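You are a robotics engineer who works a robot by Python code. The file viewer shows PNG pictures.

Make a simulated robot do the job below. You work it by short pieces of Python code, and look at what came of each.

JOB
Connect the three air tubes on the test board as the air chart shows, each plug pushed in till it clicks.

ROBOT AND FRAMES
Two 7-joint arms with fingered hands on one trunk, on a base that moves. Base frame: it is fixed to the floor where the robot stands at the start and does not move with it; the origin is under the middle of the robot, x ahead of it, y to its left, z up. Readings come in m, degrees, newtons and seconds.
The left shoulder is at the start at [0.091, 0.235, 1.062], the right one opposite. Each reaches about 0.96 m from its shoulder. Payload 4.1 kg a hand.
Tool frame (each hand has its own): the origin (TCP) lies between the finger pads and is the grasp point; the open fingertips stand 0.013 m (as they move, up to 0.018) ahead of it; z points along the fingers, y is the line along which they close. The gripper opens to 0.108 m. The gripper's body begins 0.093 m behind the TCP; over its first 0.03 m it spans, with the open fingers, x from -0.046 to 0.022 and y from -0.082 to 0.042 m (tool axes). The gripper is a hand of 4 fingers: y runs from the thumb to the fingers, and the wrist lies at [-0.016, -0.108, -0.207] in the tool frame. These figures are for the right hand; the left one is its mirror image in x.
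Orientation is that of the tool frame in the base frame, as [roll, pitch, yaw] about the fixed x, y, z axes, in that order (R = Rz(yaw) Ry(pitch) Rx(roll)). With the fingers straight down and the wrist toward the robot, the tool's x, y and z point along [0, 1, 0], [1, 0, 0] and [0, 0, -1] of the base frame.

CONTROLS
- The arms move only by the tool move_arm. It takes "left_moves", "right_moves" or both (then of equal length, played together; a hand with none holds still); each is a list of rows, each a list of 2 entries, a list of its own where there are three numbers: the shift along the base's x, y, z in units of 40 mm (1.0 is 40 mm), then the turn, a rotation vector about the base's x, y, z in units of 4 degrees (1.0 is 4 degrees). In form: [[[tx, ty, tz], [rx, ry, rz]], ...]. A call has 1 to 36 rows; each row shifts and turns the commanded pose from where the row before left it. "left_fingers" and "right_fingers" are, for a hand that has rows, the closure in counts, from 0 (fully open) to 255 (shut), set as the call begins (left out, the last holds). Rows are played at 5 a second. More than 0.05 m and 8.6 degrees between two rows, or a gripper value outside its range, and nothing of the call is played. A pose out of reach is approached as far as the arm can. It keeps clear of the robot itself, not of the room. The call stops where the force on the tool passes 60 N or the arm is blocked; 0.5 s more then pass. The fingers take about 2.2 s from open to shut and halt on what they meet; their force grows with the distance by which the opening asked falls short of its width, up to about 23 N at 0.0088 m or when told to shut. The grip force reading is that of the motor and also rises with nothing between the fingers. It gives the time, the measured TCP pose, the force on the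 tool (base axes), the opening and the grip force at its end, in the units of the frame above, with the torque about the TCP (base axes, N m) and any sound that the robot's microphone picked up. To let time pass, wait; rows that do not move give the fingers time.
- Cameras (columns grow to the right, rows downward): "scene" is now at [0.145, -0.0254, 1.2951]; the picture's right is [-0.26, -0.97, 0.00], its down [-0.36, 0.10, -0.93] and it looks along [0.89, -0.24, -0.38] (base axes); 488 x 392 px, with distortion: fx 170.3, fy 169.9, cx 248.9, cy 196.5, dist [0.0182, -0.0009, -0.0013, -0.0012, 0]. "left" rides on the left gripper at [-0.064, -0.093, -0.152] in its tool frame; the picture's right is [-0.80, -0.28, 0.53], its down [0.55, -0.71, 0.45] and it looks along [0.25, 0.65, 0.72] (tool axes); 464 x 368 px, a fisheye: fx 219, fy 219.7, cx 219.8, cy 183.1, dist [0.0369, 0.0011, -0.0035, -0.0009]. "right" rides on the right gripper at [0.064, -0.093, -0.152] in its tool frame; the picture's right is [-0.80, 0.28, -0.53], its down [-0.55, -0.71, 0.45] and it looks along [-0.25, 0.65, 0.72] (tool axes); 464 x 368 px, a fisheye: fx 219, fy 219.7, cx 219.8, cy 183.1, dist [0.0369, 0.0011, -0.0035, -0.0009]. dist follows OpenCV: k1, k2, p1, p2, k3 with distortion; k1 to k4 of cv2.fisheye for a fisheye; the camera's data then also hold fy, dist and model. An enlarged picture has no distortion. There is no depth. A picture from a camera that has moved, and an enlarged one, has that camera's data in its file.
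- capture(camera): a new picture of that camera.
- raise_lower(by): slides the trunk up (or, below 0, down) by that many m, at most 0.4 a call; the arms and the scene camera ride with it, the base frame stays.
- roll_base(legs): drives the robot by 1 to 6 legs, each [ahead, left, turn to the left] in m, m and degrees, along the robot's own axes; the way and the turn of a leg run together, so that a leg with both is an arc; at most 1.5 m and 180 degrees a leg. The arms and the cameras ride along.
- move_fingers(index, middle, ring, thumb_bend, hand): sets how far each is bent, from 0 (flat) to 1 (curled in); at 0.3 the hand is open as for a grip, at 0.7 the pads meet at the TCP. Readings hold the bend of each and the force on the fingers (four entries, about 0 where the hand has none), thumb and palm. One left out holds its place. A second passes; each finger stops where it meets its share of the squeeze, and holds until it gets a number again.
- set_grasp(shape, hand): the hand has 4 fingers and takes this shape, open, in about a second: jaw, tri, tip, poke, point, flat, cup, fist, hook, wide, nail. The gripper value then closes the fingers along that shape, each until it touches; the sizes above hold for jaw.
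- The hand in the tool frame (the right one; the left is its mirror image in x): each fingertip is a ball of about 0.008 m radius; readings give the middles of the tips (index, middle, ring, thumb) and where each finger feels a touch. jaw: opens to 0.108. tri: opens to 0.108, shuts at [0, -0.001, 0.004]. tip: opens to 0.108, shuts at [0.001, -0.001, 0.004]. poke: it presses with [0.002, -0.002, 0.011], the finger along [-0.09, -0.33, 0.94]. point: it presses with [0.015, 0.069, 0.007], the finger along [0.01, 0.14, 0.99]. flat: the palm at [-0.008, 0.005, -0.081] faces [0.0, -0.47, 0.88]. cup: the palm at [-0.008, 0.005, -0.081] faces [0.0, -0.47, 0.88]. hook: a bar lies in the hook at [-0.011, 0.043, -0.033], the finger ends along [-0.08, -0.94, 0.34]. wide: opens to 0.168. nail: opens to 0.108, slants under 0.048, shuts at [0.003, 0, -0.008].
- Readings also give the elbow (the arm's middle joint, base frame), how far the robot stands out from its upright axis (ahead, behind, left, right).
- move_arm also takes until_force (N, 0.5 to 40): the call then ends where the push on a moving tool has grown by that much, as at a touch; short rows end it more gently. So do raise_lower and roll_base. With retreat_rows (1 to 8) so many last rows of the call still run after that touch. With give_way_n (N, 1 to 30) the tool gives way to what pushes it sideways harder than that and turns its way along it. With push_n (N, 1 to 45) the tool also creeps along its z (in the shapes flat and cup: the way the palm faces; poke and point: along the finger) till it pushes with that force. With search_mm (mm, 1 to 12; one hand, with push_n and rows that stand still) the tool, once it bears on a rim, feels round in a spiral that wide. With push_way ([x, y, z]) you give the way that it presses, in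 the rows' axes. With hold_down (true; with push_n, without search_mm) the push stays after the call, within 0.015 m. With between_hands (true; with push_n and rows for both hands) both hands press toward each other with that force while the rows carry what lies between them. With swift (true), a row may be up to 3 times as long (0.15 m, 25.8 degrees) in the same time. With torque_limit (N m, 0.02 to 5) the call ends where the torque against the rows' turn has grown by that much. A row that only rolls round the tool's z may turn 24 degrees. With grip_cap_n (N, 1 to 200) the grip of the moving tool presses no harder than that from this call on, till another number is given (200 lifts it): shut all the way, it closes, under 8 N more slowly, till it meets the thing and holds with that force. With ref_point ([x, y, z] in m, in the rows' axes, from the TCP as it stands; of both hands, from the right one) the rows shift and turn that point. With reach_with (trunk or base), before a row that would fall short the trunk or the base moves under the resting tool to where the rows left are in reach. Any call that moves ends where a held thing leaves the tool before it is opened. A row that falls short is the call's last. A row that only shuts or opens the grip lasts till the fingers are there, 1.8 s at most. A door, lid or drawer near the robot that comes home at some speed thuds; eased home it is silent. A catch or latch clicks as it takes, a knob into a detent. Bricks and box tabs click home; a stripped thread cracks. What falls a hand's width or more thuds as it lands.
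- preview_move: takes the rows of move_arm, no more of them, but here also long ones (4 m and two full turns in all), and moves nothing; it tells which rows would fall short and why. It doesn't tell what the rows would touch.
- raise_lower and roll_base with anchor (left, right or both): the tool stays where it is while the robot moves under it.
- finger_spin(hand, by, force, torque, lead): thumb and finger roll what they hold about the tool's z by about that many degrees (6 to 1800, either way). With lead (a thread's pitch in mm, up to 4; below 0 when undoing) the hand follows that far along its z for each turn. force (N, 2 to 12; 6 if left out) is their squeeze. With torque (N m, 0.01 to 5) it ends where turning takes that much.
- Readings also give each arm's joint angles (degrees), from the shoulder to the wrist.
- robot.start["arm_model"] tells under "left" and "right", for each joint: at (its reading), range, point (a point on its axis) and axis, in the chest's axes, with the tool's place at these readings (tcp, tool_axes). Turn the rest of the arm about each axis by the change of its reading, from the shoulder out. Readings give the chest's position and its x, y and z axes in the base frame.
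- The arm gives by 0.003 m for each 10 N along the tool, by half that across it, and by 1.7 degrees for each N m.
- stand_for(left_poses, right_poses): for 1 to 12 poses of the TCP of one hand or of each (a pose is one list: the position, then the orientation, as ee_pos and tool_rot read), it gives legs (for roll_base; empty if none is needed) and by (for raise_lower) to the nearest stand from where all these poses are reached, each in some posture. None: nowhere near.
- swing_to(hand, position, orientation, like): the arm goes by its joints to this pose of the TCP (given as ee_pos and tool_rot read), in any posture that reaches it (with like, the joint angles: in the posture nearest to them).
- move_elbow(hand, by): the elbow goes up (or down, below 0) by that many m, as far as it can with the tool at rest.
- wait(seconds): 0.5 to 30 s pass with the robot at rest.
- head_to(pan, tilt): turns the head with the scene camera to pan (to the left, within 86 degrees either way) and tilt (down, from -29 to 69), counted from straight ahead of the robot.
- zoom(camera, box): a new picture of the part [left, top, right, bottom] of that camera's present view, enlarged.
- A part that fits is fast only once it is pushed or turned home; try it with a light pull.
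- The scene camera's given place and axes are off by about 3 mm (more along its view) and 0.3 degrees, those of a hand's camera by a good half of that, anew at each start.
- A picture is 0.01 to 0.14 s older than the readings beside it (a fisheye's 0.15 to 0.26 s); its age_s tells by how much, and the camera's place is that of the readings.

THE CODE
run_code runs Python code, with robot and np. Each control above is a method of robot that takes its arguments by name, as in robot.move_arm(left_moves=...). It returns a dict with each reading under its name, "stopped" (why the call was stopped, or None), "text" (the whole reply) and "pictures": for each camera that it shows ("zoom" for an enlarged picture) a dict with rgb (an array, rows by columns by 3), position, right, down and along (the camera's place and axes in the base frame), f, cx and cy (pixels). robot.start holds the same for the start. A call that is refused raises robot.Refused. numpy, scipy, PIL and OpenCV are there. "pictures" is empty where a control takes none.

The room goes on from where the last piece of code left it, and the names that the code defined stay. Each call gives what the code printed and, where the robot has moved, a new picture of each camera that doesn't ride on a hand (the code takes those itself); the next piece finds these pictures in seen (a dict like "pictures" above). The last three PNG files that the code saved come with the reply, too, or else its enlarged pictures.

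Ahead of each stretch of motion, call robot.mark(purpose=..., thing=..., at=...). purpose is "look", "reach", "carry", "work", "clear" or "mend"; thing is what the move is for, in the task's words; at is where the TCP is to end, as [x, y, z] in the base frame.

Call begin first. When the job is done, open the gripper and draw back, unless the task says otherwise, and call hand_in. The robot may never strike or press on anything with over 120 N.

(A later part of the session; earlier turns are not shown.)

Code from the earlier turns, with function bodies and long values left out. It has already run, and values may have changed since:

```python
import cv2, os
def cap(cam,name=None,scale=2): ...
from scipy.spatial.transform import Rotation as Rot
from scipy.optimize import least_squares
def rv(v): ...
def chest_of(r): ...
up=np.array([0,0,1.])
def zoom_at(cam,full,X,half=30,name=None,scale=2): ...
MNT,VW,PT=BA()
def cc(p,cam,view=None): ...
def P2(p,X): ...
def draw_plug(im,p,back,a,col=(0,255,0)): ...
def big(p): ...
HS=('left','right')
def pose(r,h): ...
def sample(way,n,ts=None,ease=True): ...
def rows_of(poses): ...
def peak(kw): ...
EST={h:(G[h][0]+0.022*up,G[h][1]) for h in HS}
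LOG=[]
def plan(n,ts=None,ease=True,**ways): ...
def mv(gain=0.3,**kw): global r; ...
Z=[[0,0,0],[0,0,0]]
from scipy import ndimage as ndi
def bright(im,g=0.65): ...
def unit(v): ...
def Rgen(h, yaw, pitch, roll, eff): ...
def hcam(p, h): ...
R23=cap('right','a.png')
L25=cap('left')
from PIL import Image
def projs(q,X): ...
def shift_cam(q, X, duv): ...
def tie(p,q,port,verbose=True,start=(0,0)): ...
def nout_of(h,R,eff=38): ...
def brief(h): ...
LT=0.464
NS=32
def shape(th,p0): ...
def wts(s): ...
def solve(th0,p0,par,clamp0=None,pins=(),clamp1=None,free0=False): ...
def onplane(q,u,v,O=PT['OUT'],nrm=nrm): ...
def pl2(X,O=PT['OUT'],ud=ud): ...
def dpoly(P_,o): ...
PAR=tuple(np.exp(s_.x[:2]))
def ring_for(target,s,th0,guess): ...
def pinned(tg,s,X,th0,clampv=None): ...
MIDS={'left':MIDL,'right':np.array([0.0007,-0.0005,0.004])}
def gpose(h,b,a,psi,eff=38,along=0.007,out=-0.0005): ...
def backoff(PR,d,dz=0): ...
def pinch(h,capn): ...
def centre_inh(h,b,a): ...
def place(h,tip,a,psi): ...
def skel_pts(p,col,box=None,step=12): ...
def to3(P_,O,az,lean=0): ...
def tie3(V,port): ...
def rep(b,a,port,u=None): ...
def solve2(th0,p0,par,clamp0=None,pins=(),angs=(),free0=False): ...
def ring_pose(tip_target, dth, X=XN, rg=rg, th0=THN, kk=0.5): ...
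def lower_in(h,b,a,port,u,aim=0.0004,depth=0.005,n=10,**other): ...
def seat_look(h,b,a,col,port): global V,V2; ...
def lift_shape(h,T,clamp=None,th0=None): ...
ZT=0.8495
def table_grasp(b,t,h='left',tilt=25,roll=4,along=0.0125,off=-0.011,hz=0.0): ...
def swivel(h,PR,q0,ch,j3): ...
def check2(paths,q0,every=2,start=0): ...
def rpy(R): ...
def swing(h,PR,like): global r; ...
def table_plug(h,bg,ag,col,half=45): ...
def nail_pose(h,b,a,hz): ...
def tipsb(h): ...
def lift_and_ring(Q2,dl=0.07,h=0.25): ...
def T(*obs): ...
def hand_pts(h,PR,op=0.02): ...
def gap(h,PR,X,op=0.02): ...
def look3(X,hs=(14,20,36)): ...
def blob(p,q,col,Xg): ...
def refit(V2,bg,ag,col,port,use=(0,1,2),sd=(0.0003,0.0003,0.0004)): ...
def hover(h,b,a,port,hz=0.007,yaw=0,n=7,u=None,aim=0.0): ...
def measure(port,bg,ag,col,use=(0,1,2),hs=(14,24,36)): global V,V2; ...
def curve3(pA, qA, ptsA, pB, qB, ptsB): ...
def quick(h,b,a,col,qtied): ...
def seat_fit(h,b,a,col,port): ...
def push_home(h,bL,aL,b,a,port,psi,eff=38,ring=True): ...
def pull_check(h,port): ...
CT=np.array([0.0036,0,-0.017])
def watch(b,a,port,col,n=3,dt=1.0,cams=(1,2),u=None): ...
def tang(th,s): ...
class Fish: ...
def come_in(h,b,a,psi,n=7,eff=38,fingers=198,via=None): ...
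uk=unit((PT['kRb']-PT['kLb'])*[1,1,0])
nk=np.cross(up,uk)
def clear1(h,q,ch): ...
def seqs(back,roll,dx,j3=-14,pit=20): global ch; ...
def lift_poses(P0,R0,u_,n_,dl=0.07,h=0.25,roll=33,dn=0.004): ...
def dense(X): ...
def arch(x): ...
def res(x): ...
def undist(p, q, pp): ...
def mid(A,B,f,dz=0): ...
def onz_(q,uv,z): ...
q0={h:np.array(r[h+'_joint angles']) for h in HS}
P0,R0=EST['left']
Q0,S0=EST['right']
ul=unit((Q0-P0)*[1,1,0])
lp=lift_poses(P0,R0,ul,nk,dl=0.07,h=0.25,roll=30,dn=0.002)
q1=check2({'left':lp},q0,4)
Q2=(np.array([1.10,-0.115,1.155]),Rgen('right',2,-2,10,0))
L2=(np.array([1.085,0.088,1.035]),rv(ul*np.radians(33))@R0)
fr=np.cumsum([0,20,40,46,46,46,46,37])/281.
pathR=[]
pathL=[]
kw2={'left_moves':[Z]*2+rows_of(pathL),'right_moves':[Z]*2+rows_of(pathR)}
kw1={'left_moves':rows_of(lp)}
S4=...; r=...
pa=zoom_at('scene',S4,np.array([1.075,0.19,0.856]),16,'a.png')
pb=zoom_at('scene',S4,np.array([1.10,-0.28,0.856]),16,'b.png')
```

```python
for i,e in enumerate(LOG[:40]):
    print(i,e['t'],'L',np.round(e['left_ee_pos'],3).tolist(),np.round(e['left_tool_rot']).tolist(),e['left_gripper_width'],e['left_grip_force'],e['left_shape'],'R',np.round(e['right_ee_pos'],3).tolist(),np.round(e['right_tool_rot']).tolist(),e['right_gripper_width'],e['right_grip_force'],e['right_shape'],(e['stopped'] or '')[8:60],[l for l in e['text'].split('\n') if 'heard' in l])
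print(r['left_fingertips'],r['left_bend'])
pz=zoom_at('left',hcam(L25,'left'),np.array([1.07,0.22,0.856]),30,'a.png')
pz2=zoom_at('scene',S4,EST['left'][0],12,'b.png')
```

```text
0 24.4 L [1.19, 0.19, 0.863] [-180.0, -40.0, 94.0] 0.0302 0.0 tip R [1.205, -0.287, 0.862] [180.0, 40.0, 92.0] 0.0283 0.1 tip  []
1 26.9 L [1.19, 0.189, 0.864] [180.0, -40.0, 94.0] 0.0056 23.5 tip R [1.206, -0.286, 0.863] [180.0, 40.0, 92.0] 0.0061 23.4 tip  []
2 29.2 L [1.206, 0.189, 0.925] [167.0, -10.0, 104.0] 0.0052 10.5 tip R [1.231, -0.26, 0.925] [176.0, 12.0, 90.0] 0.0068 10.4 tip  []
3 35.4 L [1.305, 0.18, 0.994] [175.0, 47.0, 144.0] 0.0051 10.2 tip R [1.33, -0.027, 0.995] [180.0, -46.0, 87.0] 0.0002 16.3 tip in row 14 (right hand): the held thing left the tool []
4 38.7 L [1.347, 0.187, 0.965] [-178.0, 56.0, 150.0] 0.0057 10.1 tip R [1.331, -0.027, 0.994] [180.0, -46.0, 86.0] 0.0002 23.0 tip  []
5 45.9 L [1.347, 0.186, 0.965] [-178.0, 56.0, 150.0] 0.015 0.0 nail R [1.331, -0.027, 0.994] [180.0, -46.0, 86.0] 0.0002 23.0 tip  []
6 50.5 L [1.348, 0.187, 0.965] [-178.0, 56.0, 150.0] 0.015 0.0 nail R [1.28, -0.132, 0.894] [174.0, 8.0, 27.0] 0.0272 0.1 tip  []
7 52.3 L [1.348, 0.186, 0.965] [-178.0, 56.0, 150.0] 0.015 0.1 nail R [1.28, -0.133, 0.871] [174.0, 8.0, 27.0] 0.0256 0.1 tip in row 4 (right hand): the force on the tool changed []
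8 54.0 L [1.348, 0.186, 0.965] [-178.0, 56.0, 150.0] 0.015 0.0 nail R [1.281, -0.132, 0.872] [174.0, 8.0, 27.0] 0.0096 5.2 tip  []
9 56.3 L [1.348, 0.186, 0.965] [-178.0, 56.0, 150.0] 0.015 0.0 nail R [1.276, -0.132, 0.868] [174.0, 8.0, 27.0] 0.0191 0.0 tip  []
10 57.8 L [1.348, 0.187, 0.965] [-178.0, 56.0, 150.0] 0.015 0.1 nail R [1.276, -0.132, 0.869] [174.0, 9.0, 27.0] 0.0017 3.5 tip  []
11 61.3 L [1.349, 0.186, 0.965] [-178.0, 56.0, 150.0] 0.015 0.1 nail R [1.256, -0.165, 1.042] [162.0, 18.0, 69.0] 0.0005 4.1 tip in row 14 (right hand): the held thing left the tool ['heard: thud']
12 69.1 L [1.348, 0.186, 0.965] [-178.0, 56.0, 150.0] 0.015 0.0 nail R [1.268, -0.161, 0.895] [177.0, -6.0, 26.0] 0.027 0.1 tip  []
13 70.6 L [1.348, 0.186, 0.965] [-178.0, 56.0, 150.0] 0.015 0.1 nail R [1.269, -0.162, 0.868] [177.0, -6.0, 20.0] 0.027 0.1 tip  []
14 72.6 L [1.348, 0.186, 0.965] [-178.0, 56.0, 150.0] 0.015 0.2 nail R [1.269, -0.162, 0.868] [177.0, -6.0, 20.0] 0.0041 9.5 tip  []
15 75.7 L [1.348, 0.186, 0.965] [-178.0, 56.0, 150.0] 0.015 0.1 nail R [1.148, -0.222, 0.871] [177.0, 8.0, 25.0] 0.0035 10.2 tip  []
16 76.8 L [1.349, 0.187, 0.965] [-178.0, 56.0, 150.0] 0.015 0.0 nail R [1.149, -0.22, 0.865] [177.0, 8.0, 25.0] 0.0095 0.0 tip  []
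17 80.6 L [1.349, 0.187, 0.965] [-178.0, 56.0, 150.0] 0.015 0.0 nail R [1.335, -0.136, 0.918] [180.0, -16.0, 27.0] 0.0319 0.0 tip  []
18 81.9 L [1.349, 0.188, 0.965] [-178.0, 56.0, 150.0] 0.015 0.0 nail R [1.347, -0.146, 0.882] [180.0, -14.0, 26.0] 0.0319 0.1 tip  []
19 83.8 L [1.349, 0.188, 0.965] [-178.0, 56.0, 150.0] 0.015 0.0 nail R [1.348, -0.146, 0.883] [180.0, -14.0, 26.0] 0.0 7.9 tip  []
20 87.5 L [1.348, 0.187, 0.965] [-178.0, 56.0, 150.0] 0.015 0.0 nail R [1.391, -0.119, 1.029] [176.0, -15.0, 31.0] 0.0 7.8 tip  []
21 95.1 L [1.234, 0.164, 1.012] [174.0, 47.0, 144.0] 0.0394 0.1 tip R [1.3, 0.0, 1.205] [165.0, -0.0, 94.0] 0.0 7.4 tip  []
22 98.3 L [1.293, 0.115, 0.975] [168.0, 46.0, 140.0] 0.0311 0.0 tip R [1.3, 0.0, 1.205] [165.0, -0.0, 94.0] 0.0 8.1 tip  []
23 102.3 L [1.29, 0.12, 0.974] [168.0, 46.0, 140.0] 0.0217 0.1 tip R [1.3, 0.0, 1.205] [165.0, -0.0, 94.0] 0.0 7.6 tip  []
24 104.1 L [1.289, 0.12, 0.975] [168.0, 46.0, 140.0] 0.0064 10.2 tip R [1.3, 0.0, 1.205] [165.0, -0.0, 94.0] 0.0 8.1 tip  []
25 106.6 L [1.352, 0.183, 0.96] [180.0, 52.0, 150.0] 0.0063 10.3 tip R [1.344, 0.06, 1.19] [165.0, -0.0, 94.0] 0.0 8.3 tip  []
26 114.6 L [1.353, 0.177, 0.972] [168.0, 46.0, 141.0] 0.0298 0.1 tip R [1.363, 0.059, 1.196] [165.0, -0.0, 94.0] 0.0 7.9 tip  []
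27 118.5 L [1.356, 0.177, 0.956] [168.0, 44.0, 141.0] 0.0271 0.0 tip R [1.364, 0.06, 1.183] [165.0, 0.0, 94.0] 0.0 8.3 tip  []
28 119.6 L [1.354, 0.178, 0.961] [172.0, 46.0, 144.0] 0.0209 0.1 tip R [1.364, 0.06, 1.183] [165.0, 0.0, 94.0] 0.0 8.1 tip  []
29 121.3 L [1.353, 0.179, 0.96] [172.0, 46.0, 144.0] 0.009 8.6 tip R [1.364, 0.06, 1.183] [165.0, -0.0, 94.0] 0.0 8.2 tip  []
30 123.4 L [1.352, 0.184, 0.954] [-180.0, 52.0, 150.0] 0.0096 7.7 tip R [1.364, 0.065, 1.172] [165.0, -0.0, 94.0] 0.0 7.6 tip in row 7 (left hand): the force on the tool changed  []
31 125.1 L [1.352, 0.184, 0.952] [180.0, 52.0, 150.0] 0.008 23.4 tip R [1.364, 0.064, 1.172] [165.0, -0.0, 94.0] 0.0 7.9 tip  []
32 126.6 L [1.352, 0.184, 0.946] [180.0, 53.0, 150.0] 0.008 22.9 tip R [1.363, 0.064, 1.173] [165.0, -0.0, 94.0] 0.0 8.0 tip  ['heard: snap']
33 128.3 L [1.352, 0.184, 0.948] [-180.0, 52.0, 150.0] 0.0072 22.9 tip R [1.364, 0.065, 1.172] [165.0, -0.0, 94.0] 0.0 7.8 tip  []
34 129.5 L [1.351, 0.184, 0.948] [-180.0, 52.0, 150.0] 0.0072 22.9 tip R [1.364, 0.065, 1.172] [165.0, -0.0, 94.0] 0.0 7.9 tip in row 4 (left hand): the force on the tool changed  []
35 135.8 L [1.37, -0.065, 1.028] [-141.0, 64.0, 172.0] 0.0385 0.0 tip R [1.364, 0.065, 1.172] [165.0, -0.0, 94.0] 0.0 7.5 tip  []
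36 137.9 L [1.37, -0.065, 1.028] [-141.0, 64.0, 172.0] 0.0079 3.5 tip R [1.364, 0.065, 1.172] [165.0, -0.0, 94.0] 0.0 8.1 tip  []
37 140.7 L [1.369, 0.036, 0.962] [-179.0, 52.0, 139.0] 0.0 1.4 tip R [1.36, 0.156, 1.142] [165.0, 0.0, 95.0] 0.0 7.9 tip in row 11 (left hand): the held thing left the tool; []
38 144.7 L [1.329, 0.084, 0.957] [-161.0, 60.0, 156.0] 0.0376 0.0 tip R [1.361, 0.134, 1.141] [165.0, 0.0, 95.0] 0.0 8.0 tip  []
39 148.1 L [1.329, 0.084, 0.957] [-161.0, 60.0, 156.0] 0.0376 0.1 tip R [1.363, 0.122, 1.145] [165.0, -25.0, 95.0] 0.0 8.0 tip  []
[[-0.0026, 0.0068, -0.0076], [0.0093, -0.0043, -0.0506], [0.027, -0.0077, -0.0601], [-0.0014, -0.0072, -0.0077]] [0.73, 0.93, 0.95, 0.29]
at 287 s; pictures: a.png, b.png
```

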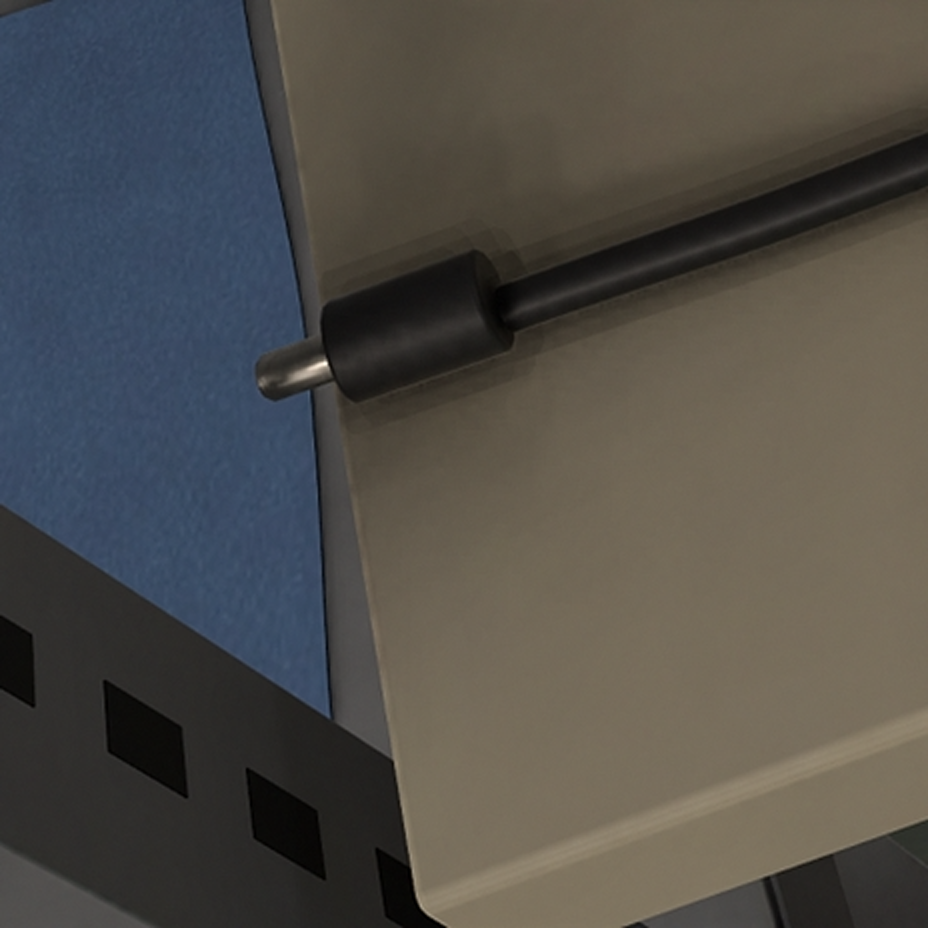

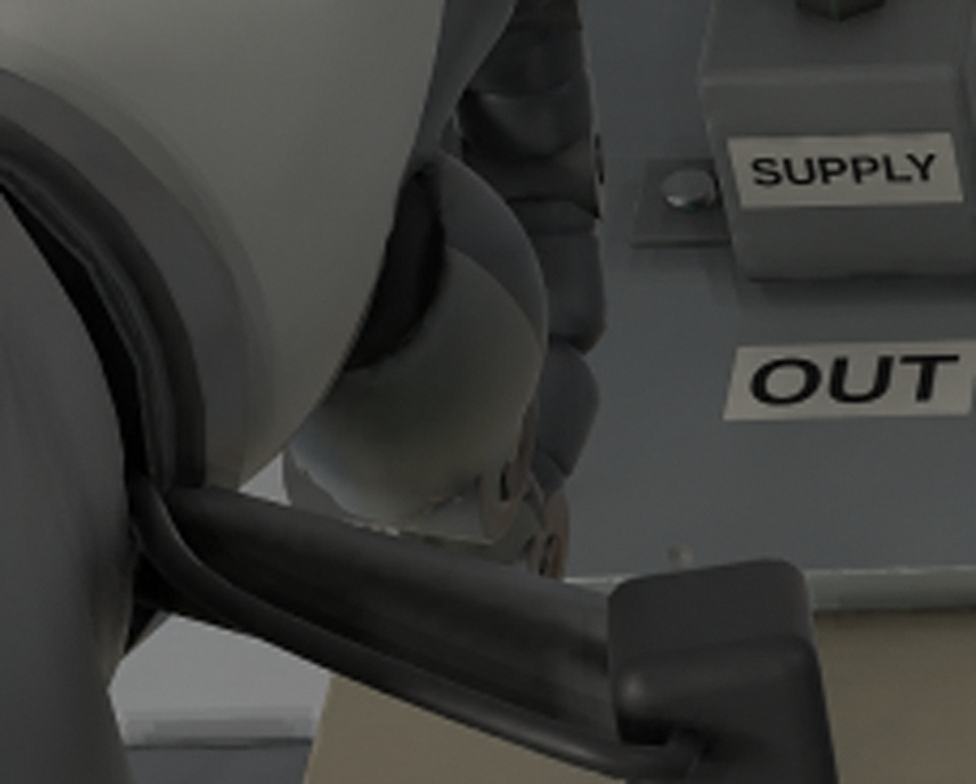

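```python
def elast(V0,L,H=0,n=120):
    B=PAR[0]; ds=L/n; th_=0;k_=0;x=0;z=0; out=[(0,0,0,0)]
    for i in range(n):
        s=(i+.5)*ds; k_+=ds*((V0-s)*np.cos(th_)+H*np.sin(th_))/B; th_+=ds*k_; x+=ds*np.cos(th_); z+=ds*np.sin(th_); out.append((L-(i+1)*ds,x,z,th_))
    out[0]=(L,0,0,0); return np.array(out),B*k_
for h_ in (0.10,0.13,0.16,0.19):
    line=[]
    for M in (0.012,0.024,0.036,None):
        def f(x):
            o,m=elast(*x); return [(o[-1,2]+0.01*np.sin(o[-1,3])-h_-0.0034)*10,o[-1,3] if M is None else (m+M)*30]
        x=least_squares(f,[0.15,0.36]).x; o,m=elast(*x); y=np.interp([0.24,0.26],o[::-1,0],o[::-1,2])
        line.append('M%.3f piv%3.0f L%.2f y %2.0f/%2.0f exc%3.0f'%(-m,np.degrees(o[-1,3]),x[1],y[0]*1000+3,y[1]*1000+3,(x[1]-o[-1,1])*1000))
    print(h_,' | '.join(line))
qz=hcam(pz,'left'); qa=cc(pa,'scene')
X,e=T((qz,490,298),(qa,452,388)); print(X,e)
bL_=onz_(qz,(490,298),0.8560); fL_=onz_(qz,(345,349),0.8560); tL_=onz_(qz,(264,379),0.8560); print(bL_,fL_,tL_,onz_(qa,(452,388),0.856))
print('edge',onz_(qz,(335,400),ZT),onz_(qz,(415,895),ZT),onz_(qz,(280,50),ZT))
qb=cc(pb,'scene'); print('right plug',onz_(qb,(386,391),0.856),onz_(qb,(585,393),0.856))
for y in (0.12,0.04,-0.02,-0.17,-0.22):
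    X=PT['kLb']+uk*((PT['kLb'][1]-y)/0.9975); p=zoom_at('scene',S4,X,12); q=cc(p,'scene'); im=big(p).astype(float).sum(2)
    ds=np.arange(-0.02,0.03,0.0005); Xs=np.array([np.r_[(X+d*nk)[:2],0.8528] for d in ds]); uv=projs(q,Xs); v=ndi.map_coordinates(im,[uv[:,1],uv[:,0]],order=1)
    k=v<(v.min()+np.median(v))/2; print(y,'off mm',round(ds[k].mean()*1000,1),'width',k.sum()*0.5)
im=bright(big(pz)); draw_plug(im,qz,bL_,unit(tL_-bL_)); Image.fromarray(im).save('a.png')
```

```text
0.1 M0.012 piv 20 L0.34 y  9/ 6 exc 21 | M0.024 piv -1 L0.39 y 21/15 exc 20 | M0.036 piv-25 L0.44 y 41/32 exc 25 | M0.024 piv -0 L0.39 y 20/15 exc 20
0.13 M0.012 piv 27 L0.36 y 15/10 exc 33 | M0.024 piv  5 L0.40 y 28/21 exc 30 | M0.036 piv-19 L0.45 y 50/40 exc 35 | M0.027 piv -0 L0.41 y 33/25 exc 31
0.16 M0.012 piv 33 L0.38 y 22/16 exc 48 | M0.024 piv 11 L0.42 y 38/29 exc 44 | M0.036 piv-13 L0.46 y 60/49 exc 47 | M0.030 piv  0 L0.44 y 47/38 exc 44
0.19 M0.012 piv 39 L0.40 y 31/23 exc 66 | M0.024 piv 16 L0.44 y 49/38 exc 60 | M0.036 piv -8 L0.48 y 72/60 exc 61 | M0.032 piv  0 L0.47 y 64/52 exc 60
[1.0803 0.2062 0.8543] [1.6 1.6]
[1.08   0.2071 0.856 ] [1.0791 0.2326 0.856 ] [1.0783 0.2475 0.856 ] [1.0783 0.2037 0.856 ]
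edge [1.076  0.2389 0.8495] [1.0206 0.2332 0.8495] [1.1301 0.2441 0.8495]
right plug [ 1.0984 -0.2568  0.856 ] [ 1.1003 -0.2963  0.856 ]
0.12 off mm 10.7 width 8.5
0.04 off mm 8.0 width 8.5
-0.02 off mm 8.5 width 9.5
-0.17 off mm -13.1 width 14.0
-0.22 off mm -10.4 width 10.0
at 287 s; pictures: a.png
```

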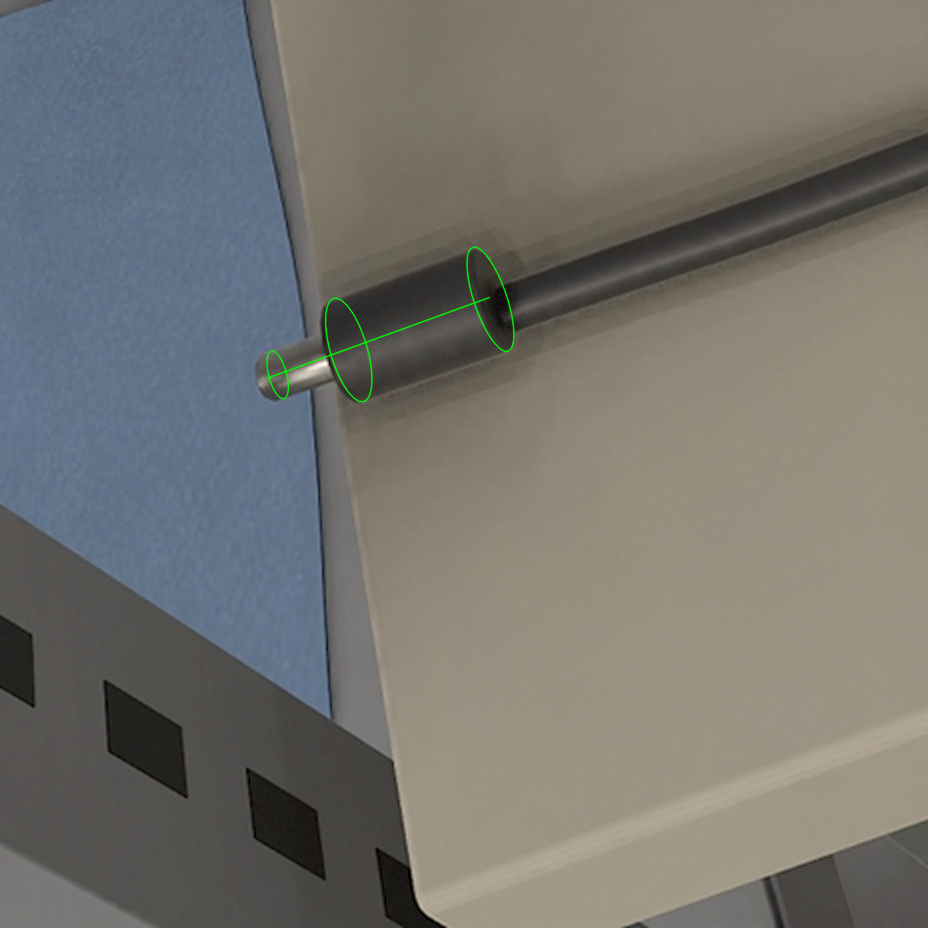

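```python
ch=chest_of(r); q0={h:np.array(r[h+'_joint angles']) for h in HS}
bK=np.array([1.0795,0.2062,0.856]); aK=unit(np.array([-0.042,0.999,0])); yawK=np.degrees(np.arctan2(-aK[0],aK[1]))
for eff in (40,32):
    Rg=Rgen('left',yawK,0,0,eff); g=bK+0.0125*aK; g[2]=0.8586; G=(g-Rg@MIDS['left'],Rg); print('eff',eff,G[0],rpy(Rg))
    Rs2=Rgen('right',3,12,5,0); Rw2=(np.array([1.0895,-0.092,0.8655]),Rs2)
    wl=[(G[0]+0.045*up+0.012*uk,rv(Rot.from_matrix(Rg@EST['left'][1].T).as_rotvec()*0.93)@EST['left'][1]),G]
    paths={'left':sample([EST['left']]+wl,13,[0,0.72,1]),'right':sample([EST['right'],Rw2],13)}
    q1=check2(paths,q0,3)
    hs_=np.cumsum([0,2,4,10,20,30,34,30,20])/1000.; ds_=np.cumsum([0,5,10,14,14,12,9,7,4])/1000.
    lp=[(G[0]+h_*up+d_*uk+0.01*nk*d_/ds_[-1],rv(uk*np.radians(12*h_/0.15))@Rg) for h_,d_ in zip(hs_,ds_)]
    q2=check2({'left':lp},q1,2)
```

```text
eff 40 [1.0786 0.2166 0.8621] [180.0, -39.999999999999986, 92.4074138443401]
3 arms 0.113 cam-cam | L 0.079 hand-post | R 0.032 upper-pole [ 39.  53. -57. 124.   5. -87.  72.] [ 60.  34. -96.  97.   5. -55. 118.]
6 arms 0.072 cam-cam | L 0.073 fing-post | R 0.038 upper-pole [ 43.  49. -66. 113.   8. -94.  63.] [ 62.  34. -96.  97.   8. -55. 117.]
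9 arms 0.078 wrist-cam | L 0.055 fing-post | R 0.045 upper-pole [ 44.  45. -72. 102.   7. -94.  60.] [ 63.  33. -97.  97.  11. -55. 115.]
12 arms 0.078 wrist-cam | L 0.048 fing-post | R 0.050 upper-pole [ 43.  43. -74.  97.   6. -92.  60.] [ 64.  33. -98.  96.  13. -55. 114.]
13 arms 0.079 wrist-cam | L 0.047 fing-post | R 0.051 upper-pole [ 42.  43. -74.  96.   6. -91.  60.] [ 64.  33. -98.  96.  14. -55. 114.]
2 arms 0.064 wrist-cam | L 0.061 fing-post | R 0.051 upper-pole [ 43.  42. -74.  96.   6. -93.  60.] [ 64.  33. -98.  96.  14. -55. 114.]
4 arms 0.039 wrist-cam | L 0.087 fing-post | R 0.051 upper-pole [ 45.  40. -74.  98.   5. -97.  60.] [ 64.  33. -98.  96.  14. -55. 114.]
6 arms 0.018 cam-cam | L 0.107 fing-post | R 0.051 upper-pole [  49.   40.  -72.  104.    3. -104.   60.] [ 64.  33. -98.  96.  14. -55. 114.]
8 arms 0.024 cam-cam | L 0.116 fore-post | R 0.051 upper-pole [  51.   40.  -70.  108.    2. -109.   60.] [ 64.  33. -98.  96.  14. -55. 114.]
eff 32 [1.0785 0.2171 0.8624] [180.0, -31.999999999999993, 92.4074138443401]
3 arms 0.120 cam-cam | L 0.075 hand-post | R 0.032 upper-pole [ 39.  54. -56. 124.   6. -84.  73.] [ 60.  34. -96.  97.   5. -55. 118.]
6 arms 0.086 cam-cam | L 0.066 hand-post | R 0.038 upper-pole [ 42.  51. -63. 114.  10. -90.  65.] [ 62.  34. -96.  97.   8. -55. 117.]
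9 arms 0.089 cam-cam | L 0.055 fing-post | R 0.045 upper-pole [ 42.  48. -68. 105.  10. -89.  62.] [ 63.  33. -97.  97.  11. -55. 115.]
12 arms 0.101 wrist-cam | L 0.047 fing-post | R 0.050 upper-pole [ 41.  46. -70. 100.   9. -86.  62.] [ 64.  33. -98.  96.  13. -55. 114.]
13 arms 0.102 wrist-cam | L 0.047 fing-post | R 0.051 upper-pole [ 40.  46. -70.  99.   9. -86.  62.] [ 64.  33. -98.  96.  14. -55. 114.]
2 arms 0.087 wrist-cam | L 0.060 fing-post | R 0.051 upper-pole [ 41.  45. -70.  99.   8. -87.  62.] [ 64.  33. -98.  96.  14. -55. 114.]
4 arms 0.056 cam-cam | L 0.086 fing-post | R 0.051 upper-pole [ 43.  43. -70. 102.   8. -92.  63.] [ 64.  33. -98.  96.  14. -55. 114.]
6 arms 0.033 cam-cam | L 0.106 fing-post | R 0.051 upper-pole [ 47.  43. -68. 108.   6. -99.  63.] [ 64.  33. -98.  96.  14. -55. 114.]
8 arms 0.045 cam-cam | L 0.117 fing-post | R 0.051 upper-pole [  49.   43.  -67.  112.    5. -103.   63.] [ 64.  33. -98.  96.  14. -55. 114.]
at 287 s; pictures: none, as the robot has not moved
```

```python
Rg=Rgen('left',yawK,0,0,39); g=bK+0.0125*aK; g[2]=0.8590; G=(g-Rg@MIDS['left'],Rg)
Rs2=Rgen('right',12,16,5,0); Rw2=(np.array([1.0915,-0.091,0.8668]),Rs2)
robot.mark(purpose='mend',thing='black tube, left plug',at=G[0].tolist())
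r=robot.set_grasp(shape='tip',hand='left'); LOG.append(r)
wl=[(G[0]+0.04*up+0.008*uk,rv(Rot.from_matrix(Rg@EST['left'][1].T).as_rotvec()*0.95)@EST['left'][1]),G]
wr=[mid(EST['right'],Rw2,0.7),Rw2]
kw=plan(14,ts=[0,0.7,1],left=wl,right=wr); print(peak(kw))
mv(**kw,left_fingers=197)
for h in HS: brief(h); tipsb(h); print(r[h+'_joint angles'])
ch=chest_of(r); print(clear1('left',np.array(r['left_joint angles']),ch),clear1('right',np.array(r['right_joint angles']),ch))
p=zoom_at('left',hcam(L25,'left'),bK+0.010*aK,40); q=hcam(p,'left')
im=bright(big(p)); draw_plug(im,q,bK,aK); Image.fromarray(im).save('a.png')
pr=cap('right','r.png',2); S4=cap('scene','s.png',2)
```

```text
{'left_moves': (np.float64(25.7), np.float64(6.8)), 'right_moves': (np.float64(1.6), np.float64(1.1))}
left meas-cmd mm [-0.5 -1.4 -0.2] deg [-0.01  0.23 -0.42]
right meas-cmd mm [ 0.5 -0.9  2.1] deg [ 0.22 -0.05 -0.03]
  t 291.4 left pos [1.0781, 0.2153, 0.8623] F [-0.4, 0.4, 0.2] w 0.0247 grip 0.2 touch [[-0.0025, 0.0219, 0.0144], None, None, None] | None []
   tips [[1.099, 0.2187, 0.8597], [1.0576, 0.2172, 0.8605]] touch [[1.0997, 0.2232, 0.8494], None] [0.5, 0.1, 0.0, 0.0, 0.0, 0.0]
[42.2, 44.1, -73.6, 97.8, 6.2, -90.7, 60.5]
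  t 291.4 right pos [1.092, -0.0919, 0.8689] F [0.3, -0.4, 0.2] w 0.0242 grip 0.0 touch None | None []
   tips [[1.1106, -0.0863, 0.8675], [1.0723, -0.0959, 0.864]] touch [None, None] [0.0, 0.0, 0.0, 0.0, 0.0, 0.0]
[63.7, 36.6, -97.9, 95.7, 11.5, -42.5, 110.6]
(np.float64(0.04712730350192469), 'fing', 'post') (np.float64(0.03393322464673085), 'upper', 'pole')
at 291 s; pictures: scene, a.png, r.png, s.png
```

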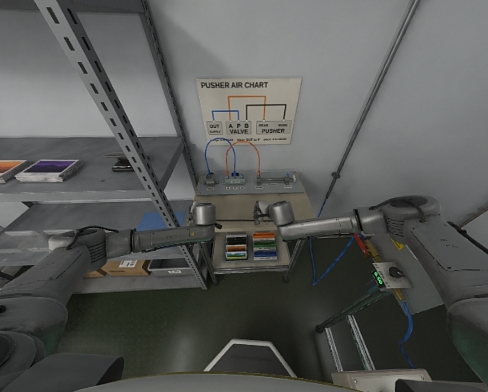

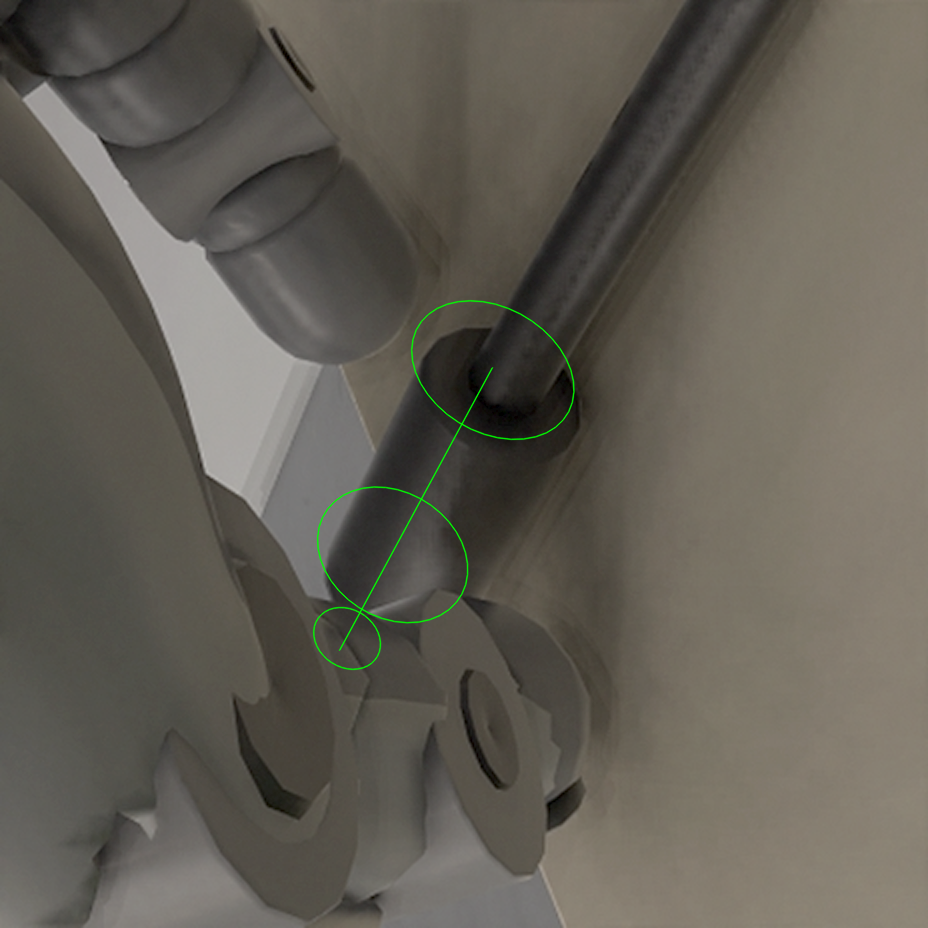

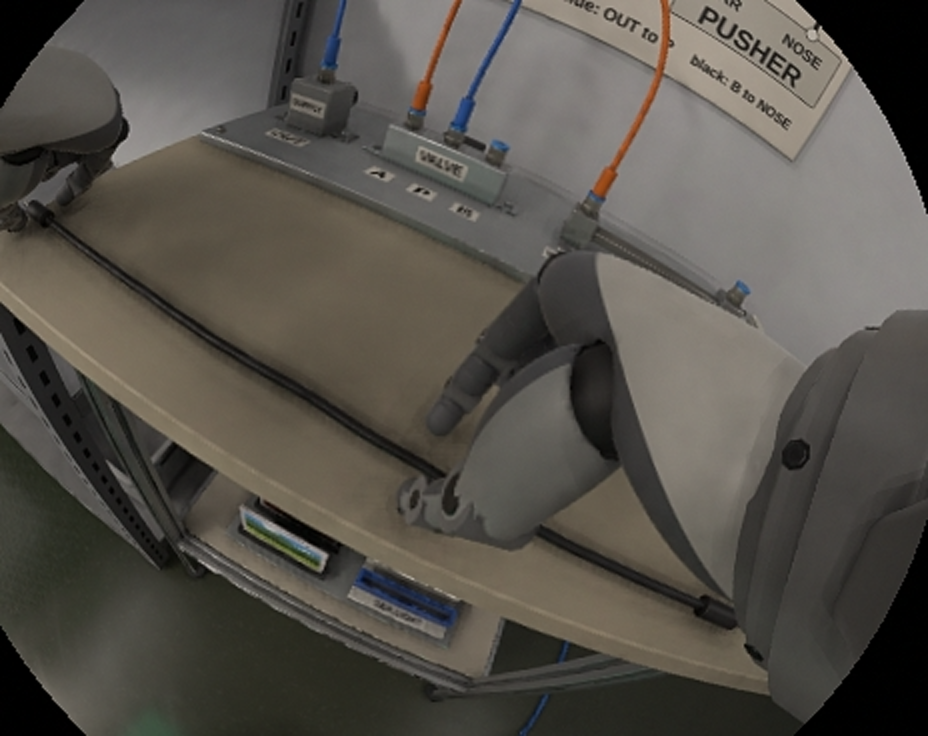

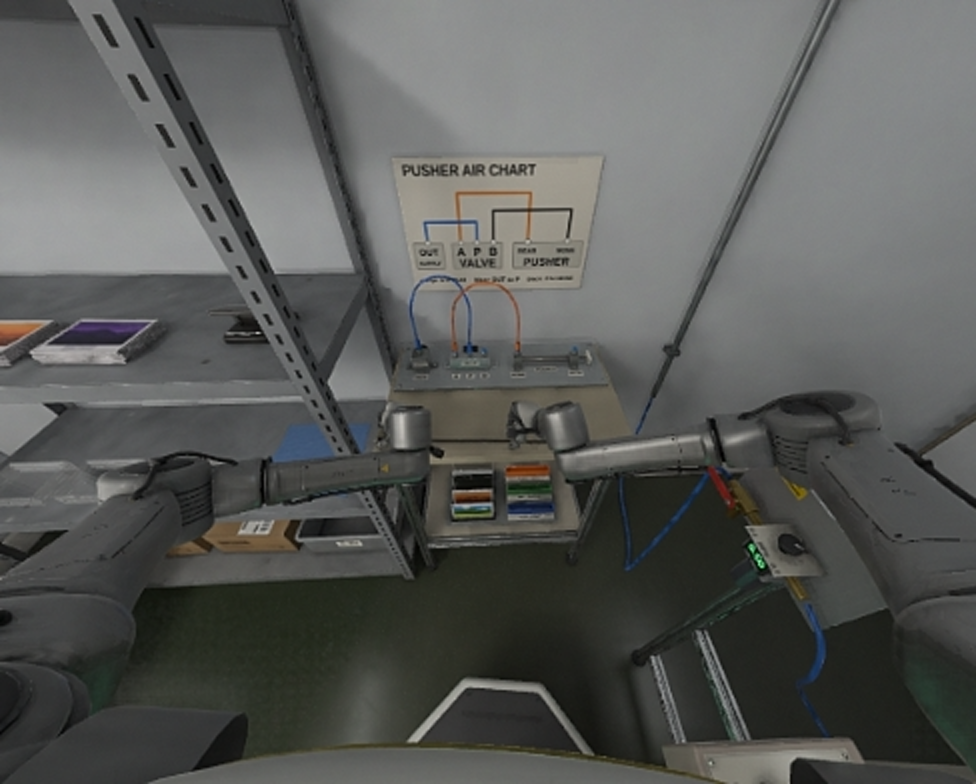

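```python
print('back now',onz_(q,(500,393),0.856),T((q,500,393),(qz,490,298)),T((q,500,393),(qa,452,388)))
pR=zoom_at('right',hcam(R23,'right'),np.array([1.0915,-0.07,0.856]),40); qR=hcam(pR,'right'); im=bright(big(pR))
for y in (-0.04,-0.06,-0.08):
    for dx in (-0.005,0,0.005): cv2.drawMarker(im,tuple(np.int32(P2(qR,np.array([1.0915+dx,y,0.8527])))),(0,255,0) if dx else (255,0,0),cv2.MARKER_CROSS,14,1)
Image.fromarray(im).save('a.png')
pR2=zoom_at('right',hcam(R23,'right'),bK,22); qR2=hcam(pR2,'right'); im=bright(big(pR2)); draw_plug(im,qR2,bK,aK); Image.fromarray(im).save('b.png')
```

```text
back now [1.0774 0.2065 0.856 ] (array([1.0794, 0.2078, 0.8552]), array([1., 1.])) (array([1.0754, 0.2024, 0.8588]), array([0.6, 0.6]))
at 291 s; pictures: a.png, b.png
```

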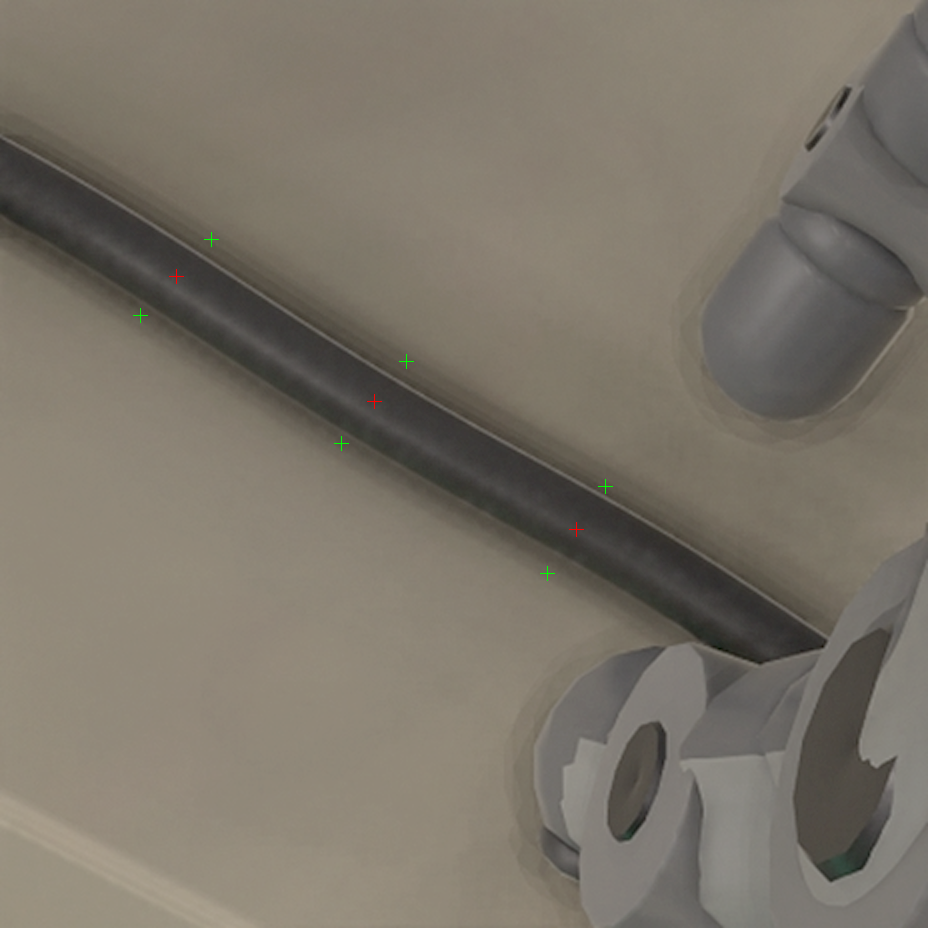

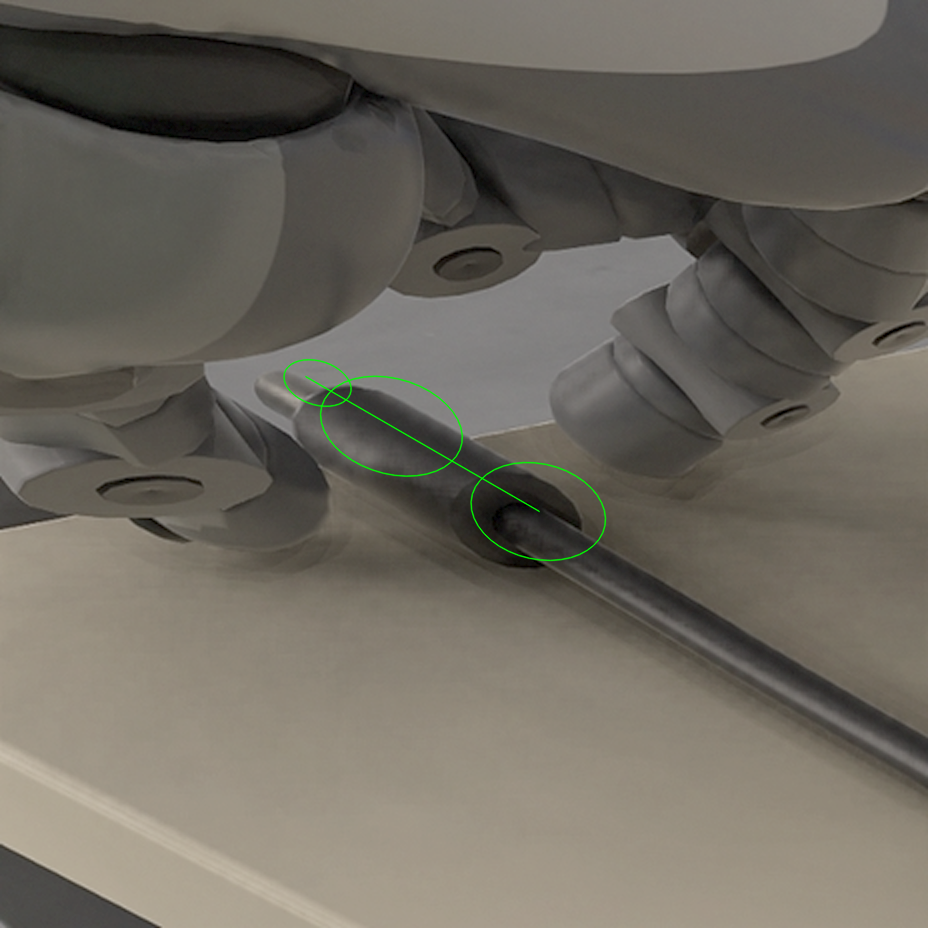

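```python
robot.mark(purpose='reach',thing='black tube, left plug',at=EST['left'][0].tolist())
mv(left_moves=[Z]*2,left_fingers=255,grip_cap_n=200); brief('left'); tipsb('left'); print(r['left_fingertips'],r.get('left_mean force'))
p=zoom_at('left',hcam(L25,'left'),bK+0.010*aK,40); q=hcam(p,'left')
im=bright(big(p)); draw_plug(im,q,bK,aK); Image.fromarray(im).save('a.png')
pR2=zoom_at('right',hcam(R23,'right'),bK,22); qR2=hcam(pR2,'right'); im=bright(big(pR2)); Image.fromarray(im).save('b.png')
for i in (1,2,3,4): e=LOG[i]; print(i,[(e[h+'_touch'],e[h+'_finger forces']) for h in HS if h+'_touch' in e])
```

```text
left meas-cmd mm [-0.9 -0.2  0.4] deg [-0.    0.01 -0.12]
right meas-cmd mm [ 0.3 -0.7  1.6] deg [ 0.15 -0.04 -0.02]
  t 293.3 left pos [1.0775, 0.2161, 0.8629] F [0.6, 0.5, 3.2] w 0.0048 grip 23.5 touch [[-0.0026, 0.0054, 0.0053], None, None, [-0.0027, -0.0064, 0.0043]] | None []
   tips [[1.0878, 0.2178, 0.8592], [1.0664, 0.2167, 0.8604]] touch [[1.0828, 0.2176, 0.8571], [1.0711, 0.2165, 0.8579]] [21.7, 0.1, 0.0, 0.0, 20.9, 0.0]
[[-0.0013, 0.0104, 0.0037], [0.0094, -0.0034, -0.0593], [0.0277, -0.0056, -0.067], [-0.0008, -0.0111, 0.0026]] [0.72, 0.47, 2.61]
1 [([[-0.0027, 0.0066, 0.0068], None, None, [-0.0025, -0.006, 0.0043]], [24.7, 0.0, 0.0, 0.0, 20.8, 0.1]), ([[0.0017, 0.0053, 0.0052], None, None, [0.0027, -0.007, 0.0037]], [20.7, 0.0, 0.0, 0.0, 21.0, 0.1])]
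2 [([[-0.0022, 0.0042, 0.0067], None, None, [-0.0023, -0.0059, 0.0055]], [9.4, 0.0, 0.2, 0.0, 9.8, 0.0]), ([[0.0015, 0.0053, 0.0056], None, None, [0.0019, -0.0076, 0.005]], [9.5, 0.1, 0.0, 0.0, 9.9, 0.0])]
3 [([[-0.0022, 0.0063, 0.0065], None, None, [-0.0022, -0.0061, 0.0057]], [9.5, 0.1, 0.0, 0.1, 9.6, 0.1])]
4 [([[-0.002, 0.0064, 0.0064], None, None, [-0.0013, -0.0061, 0.0053]], [9.1, 0.1, 0.1, 0.0, 9.1, 0.0])]
at 293 s; pictures: scene, a.png, b.png
```

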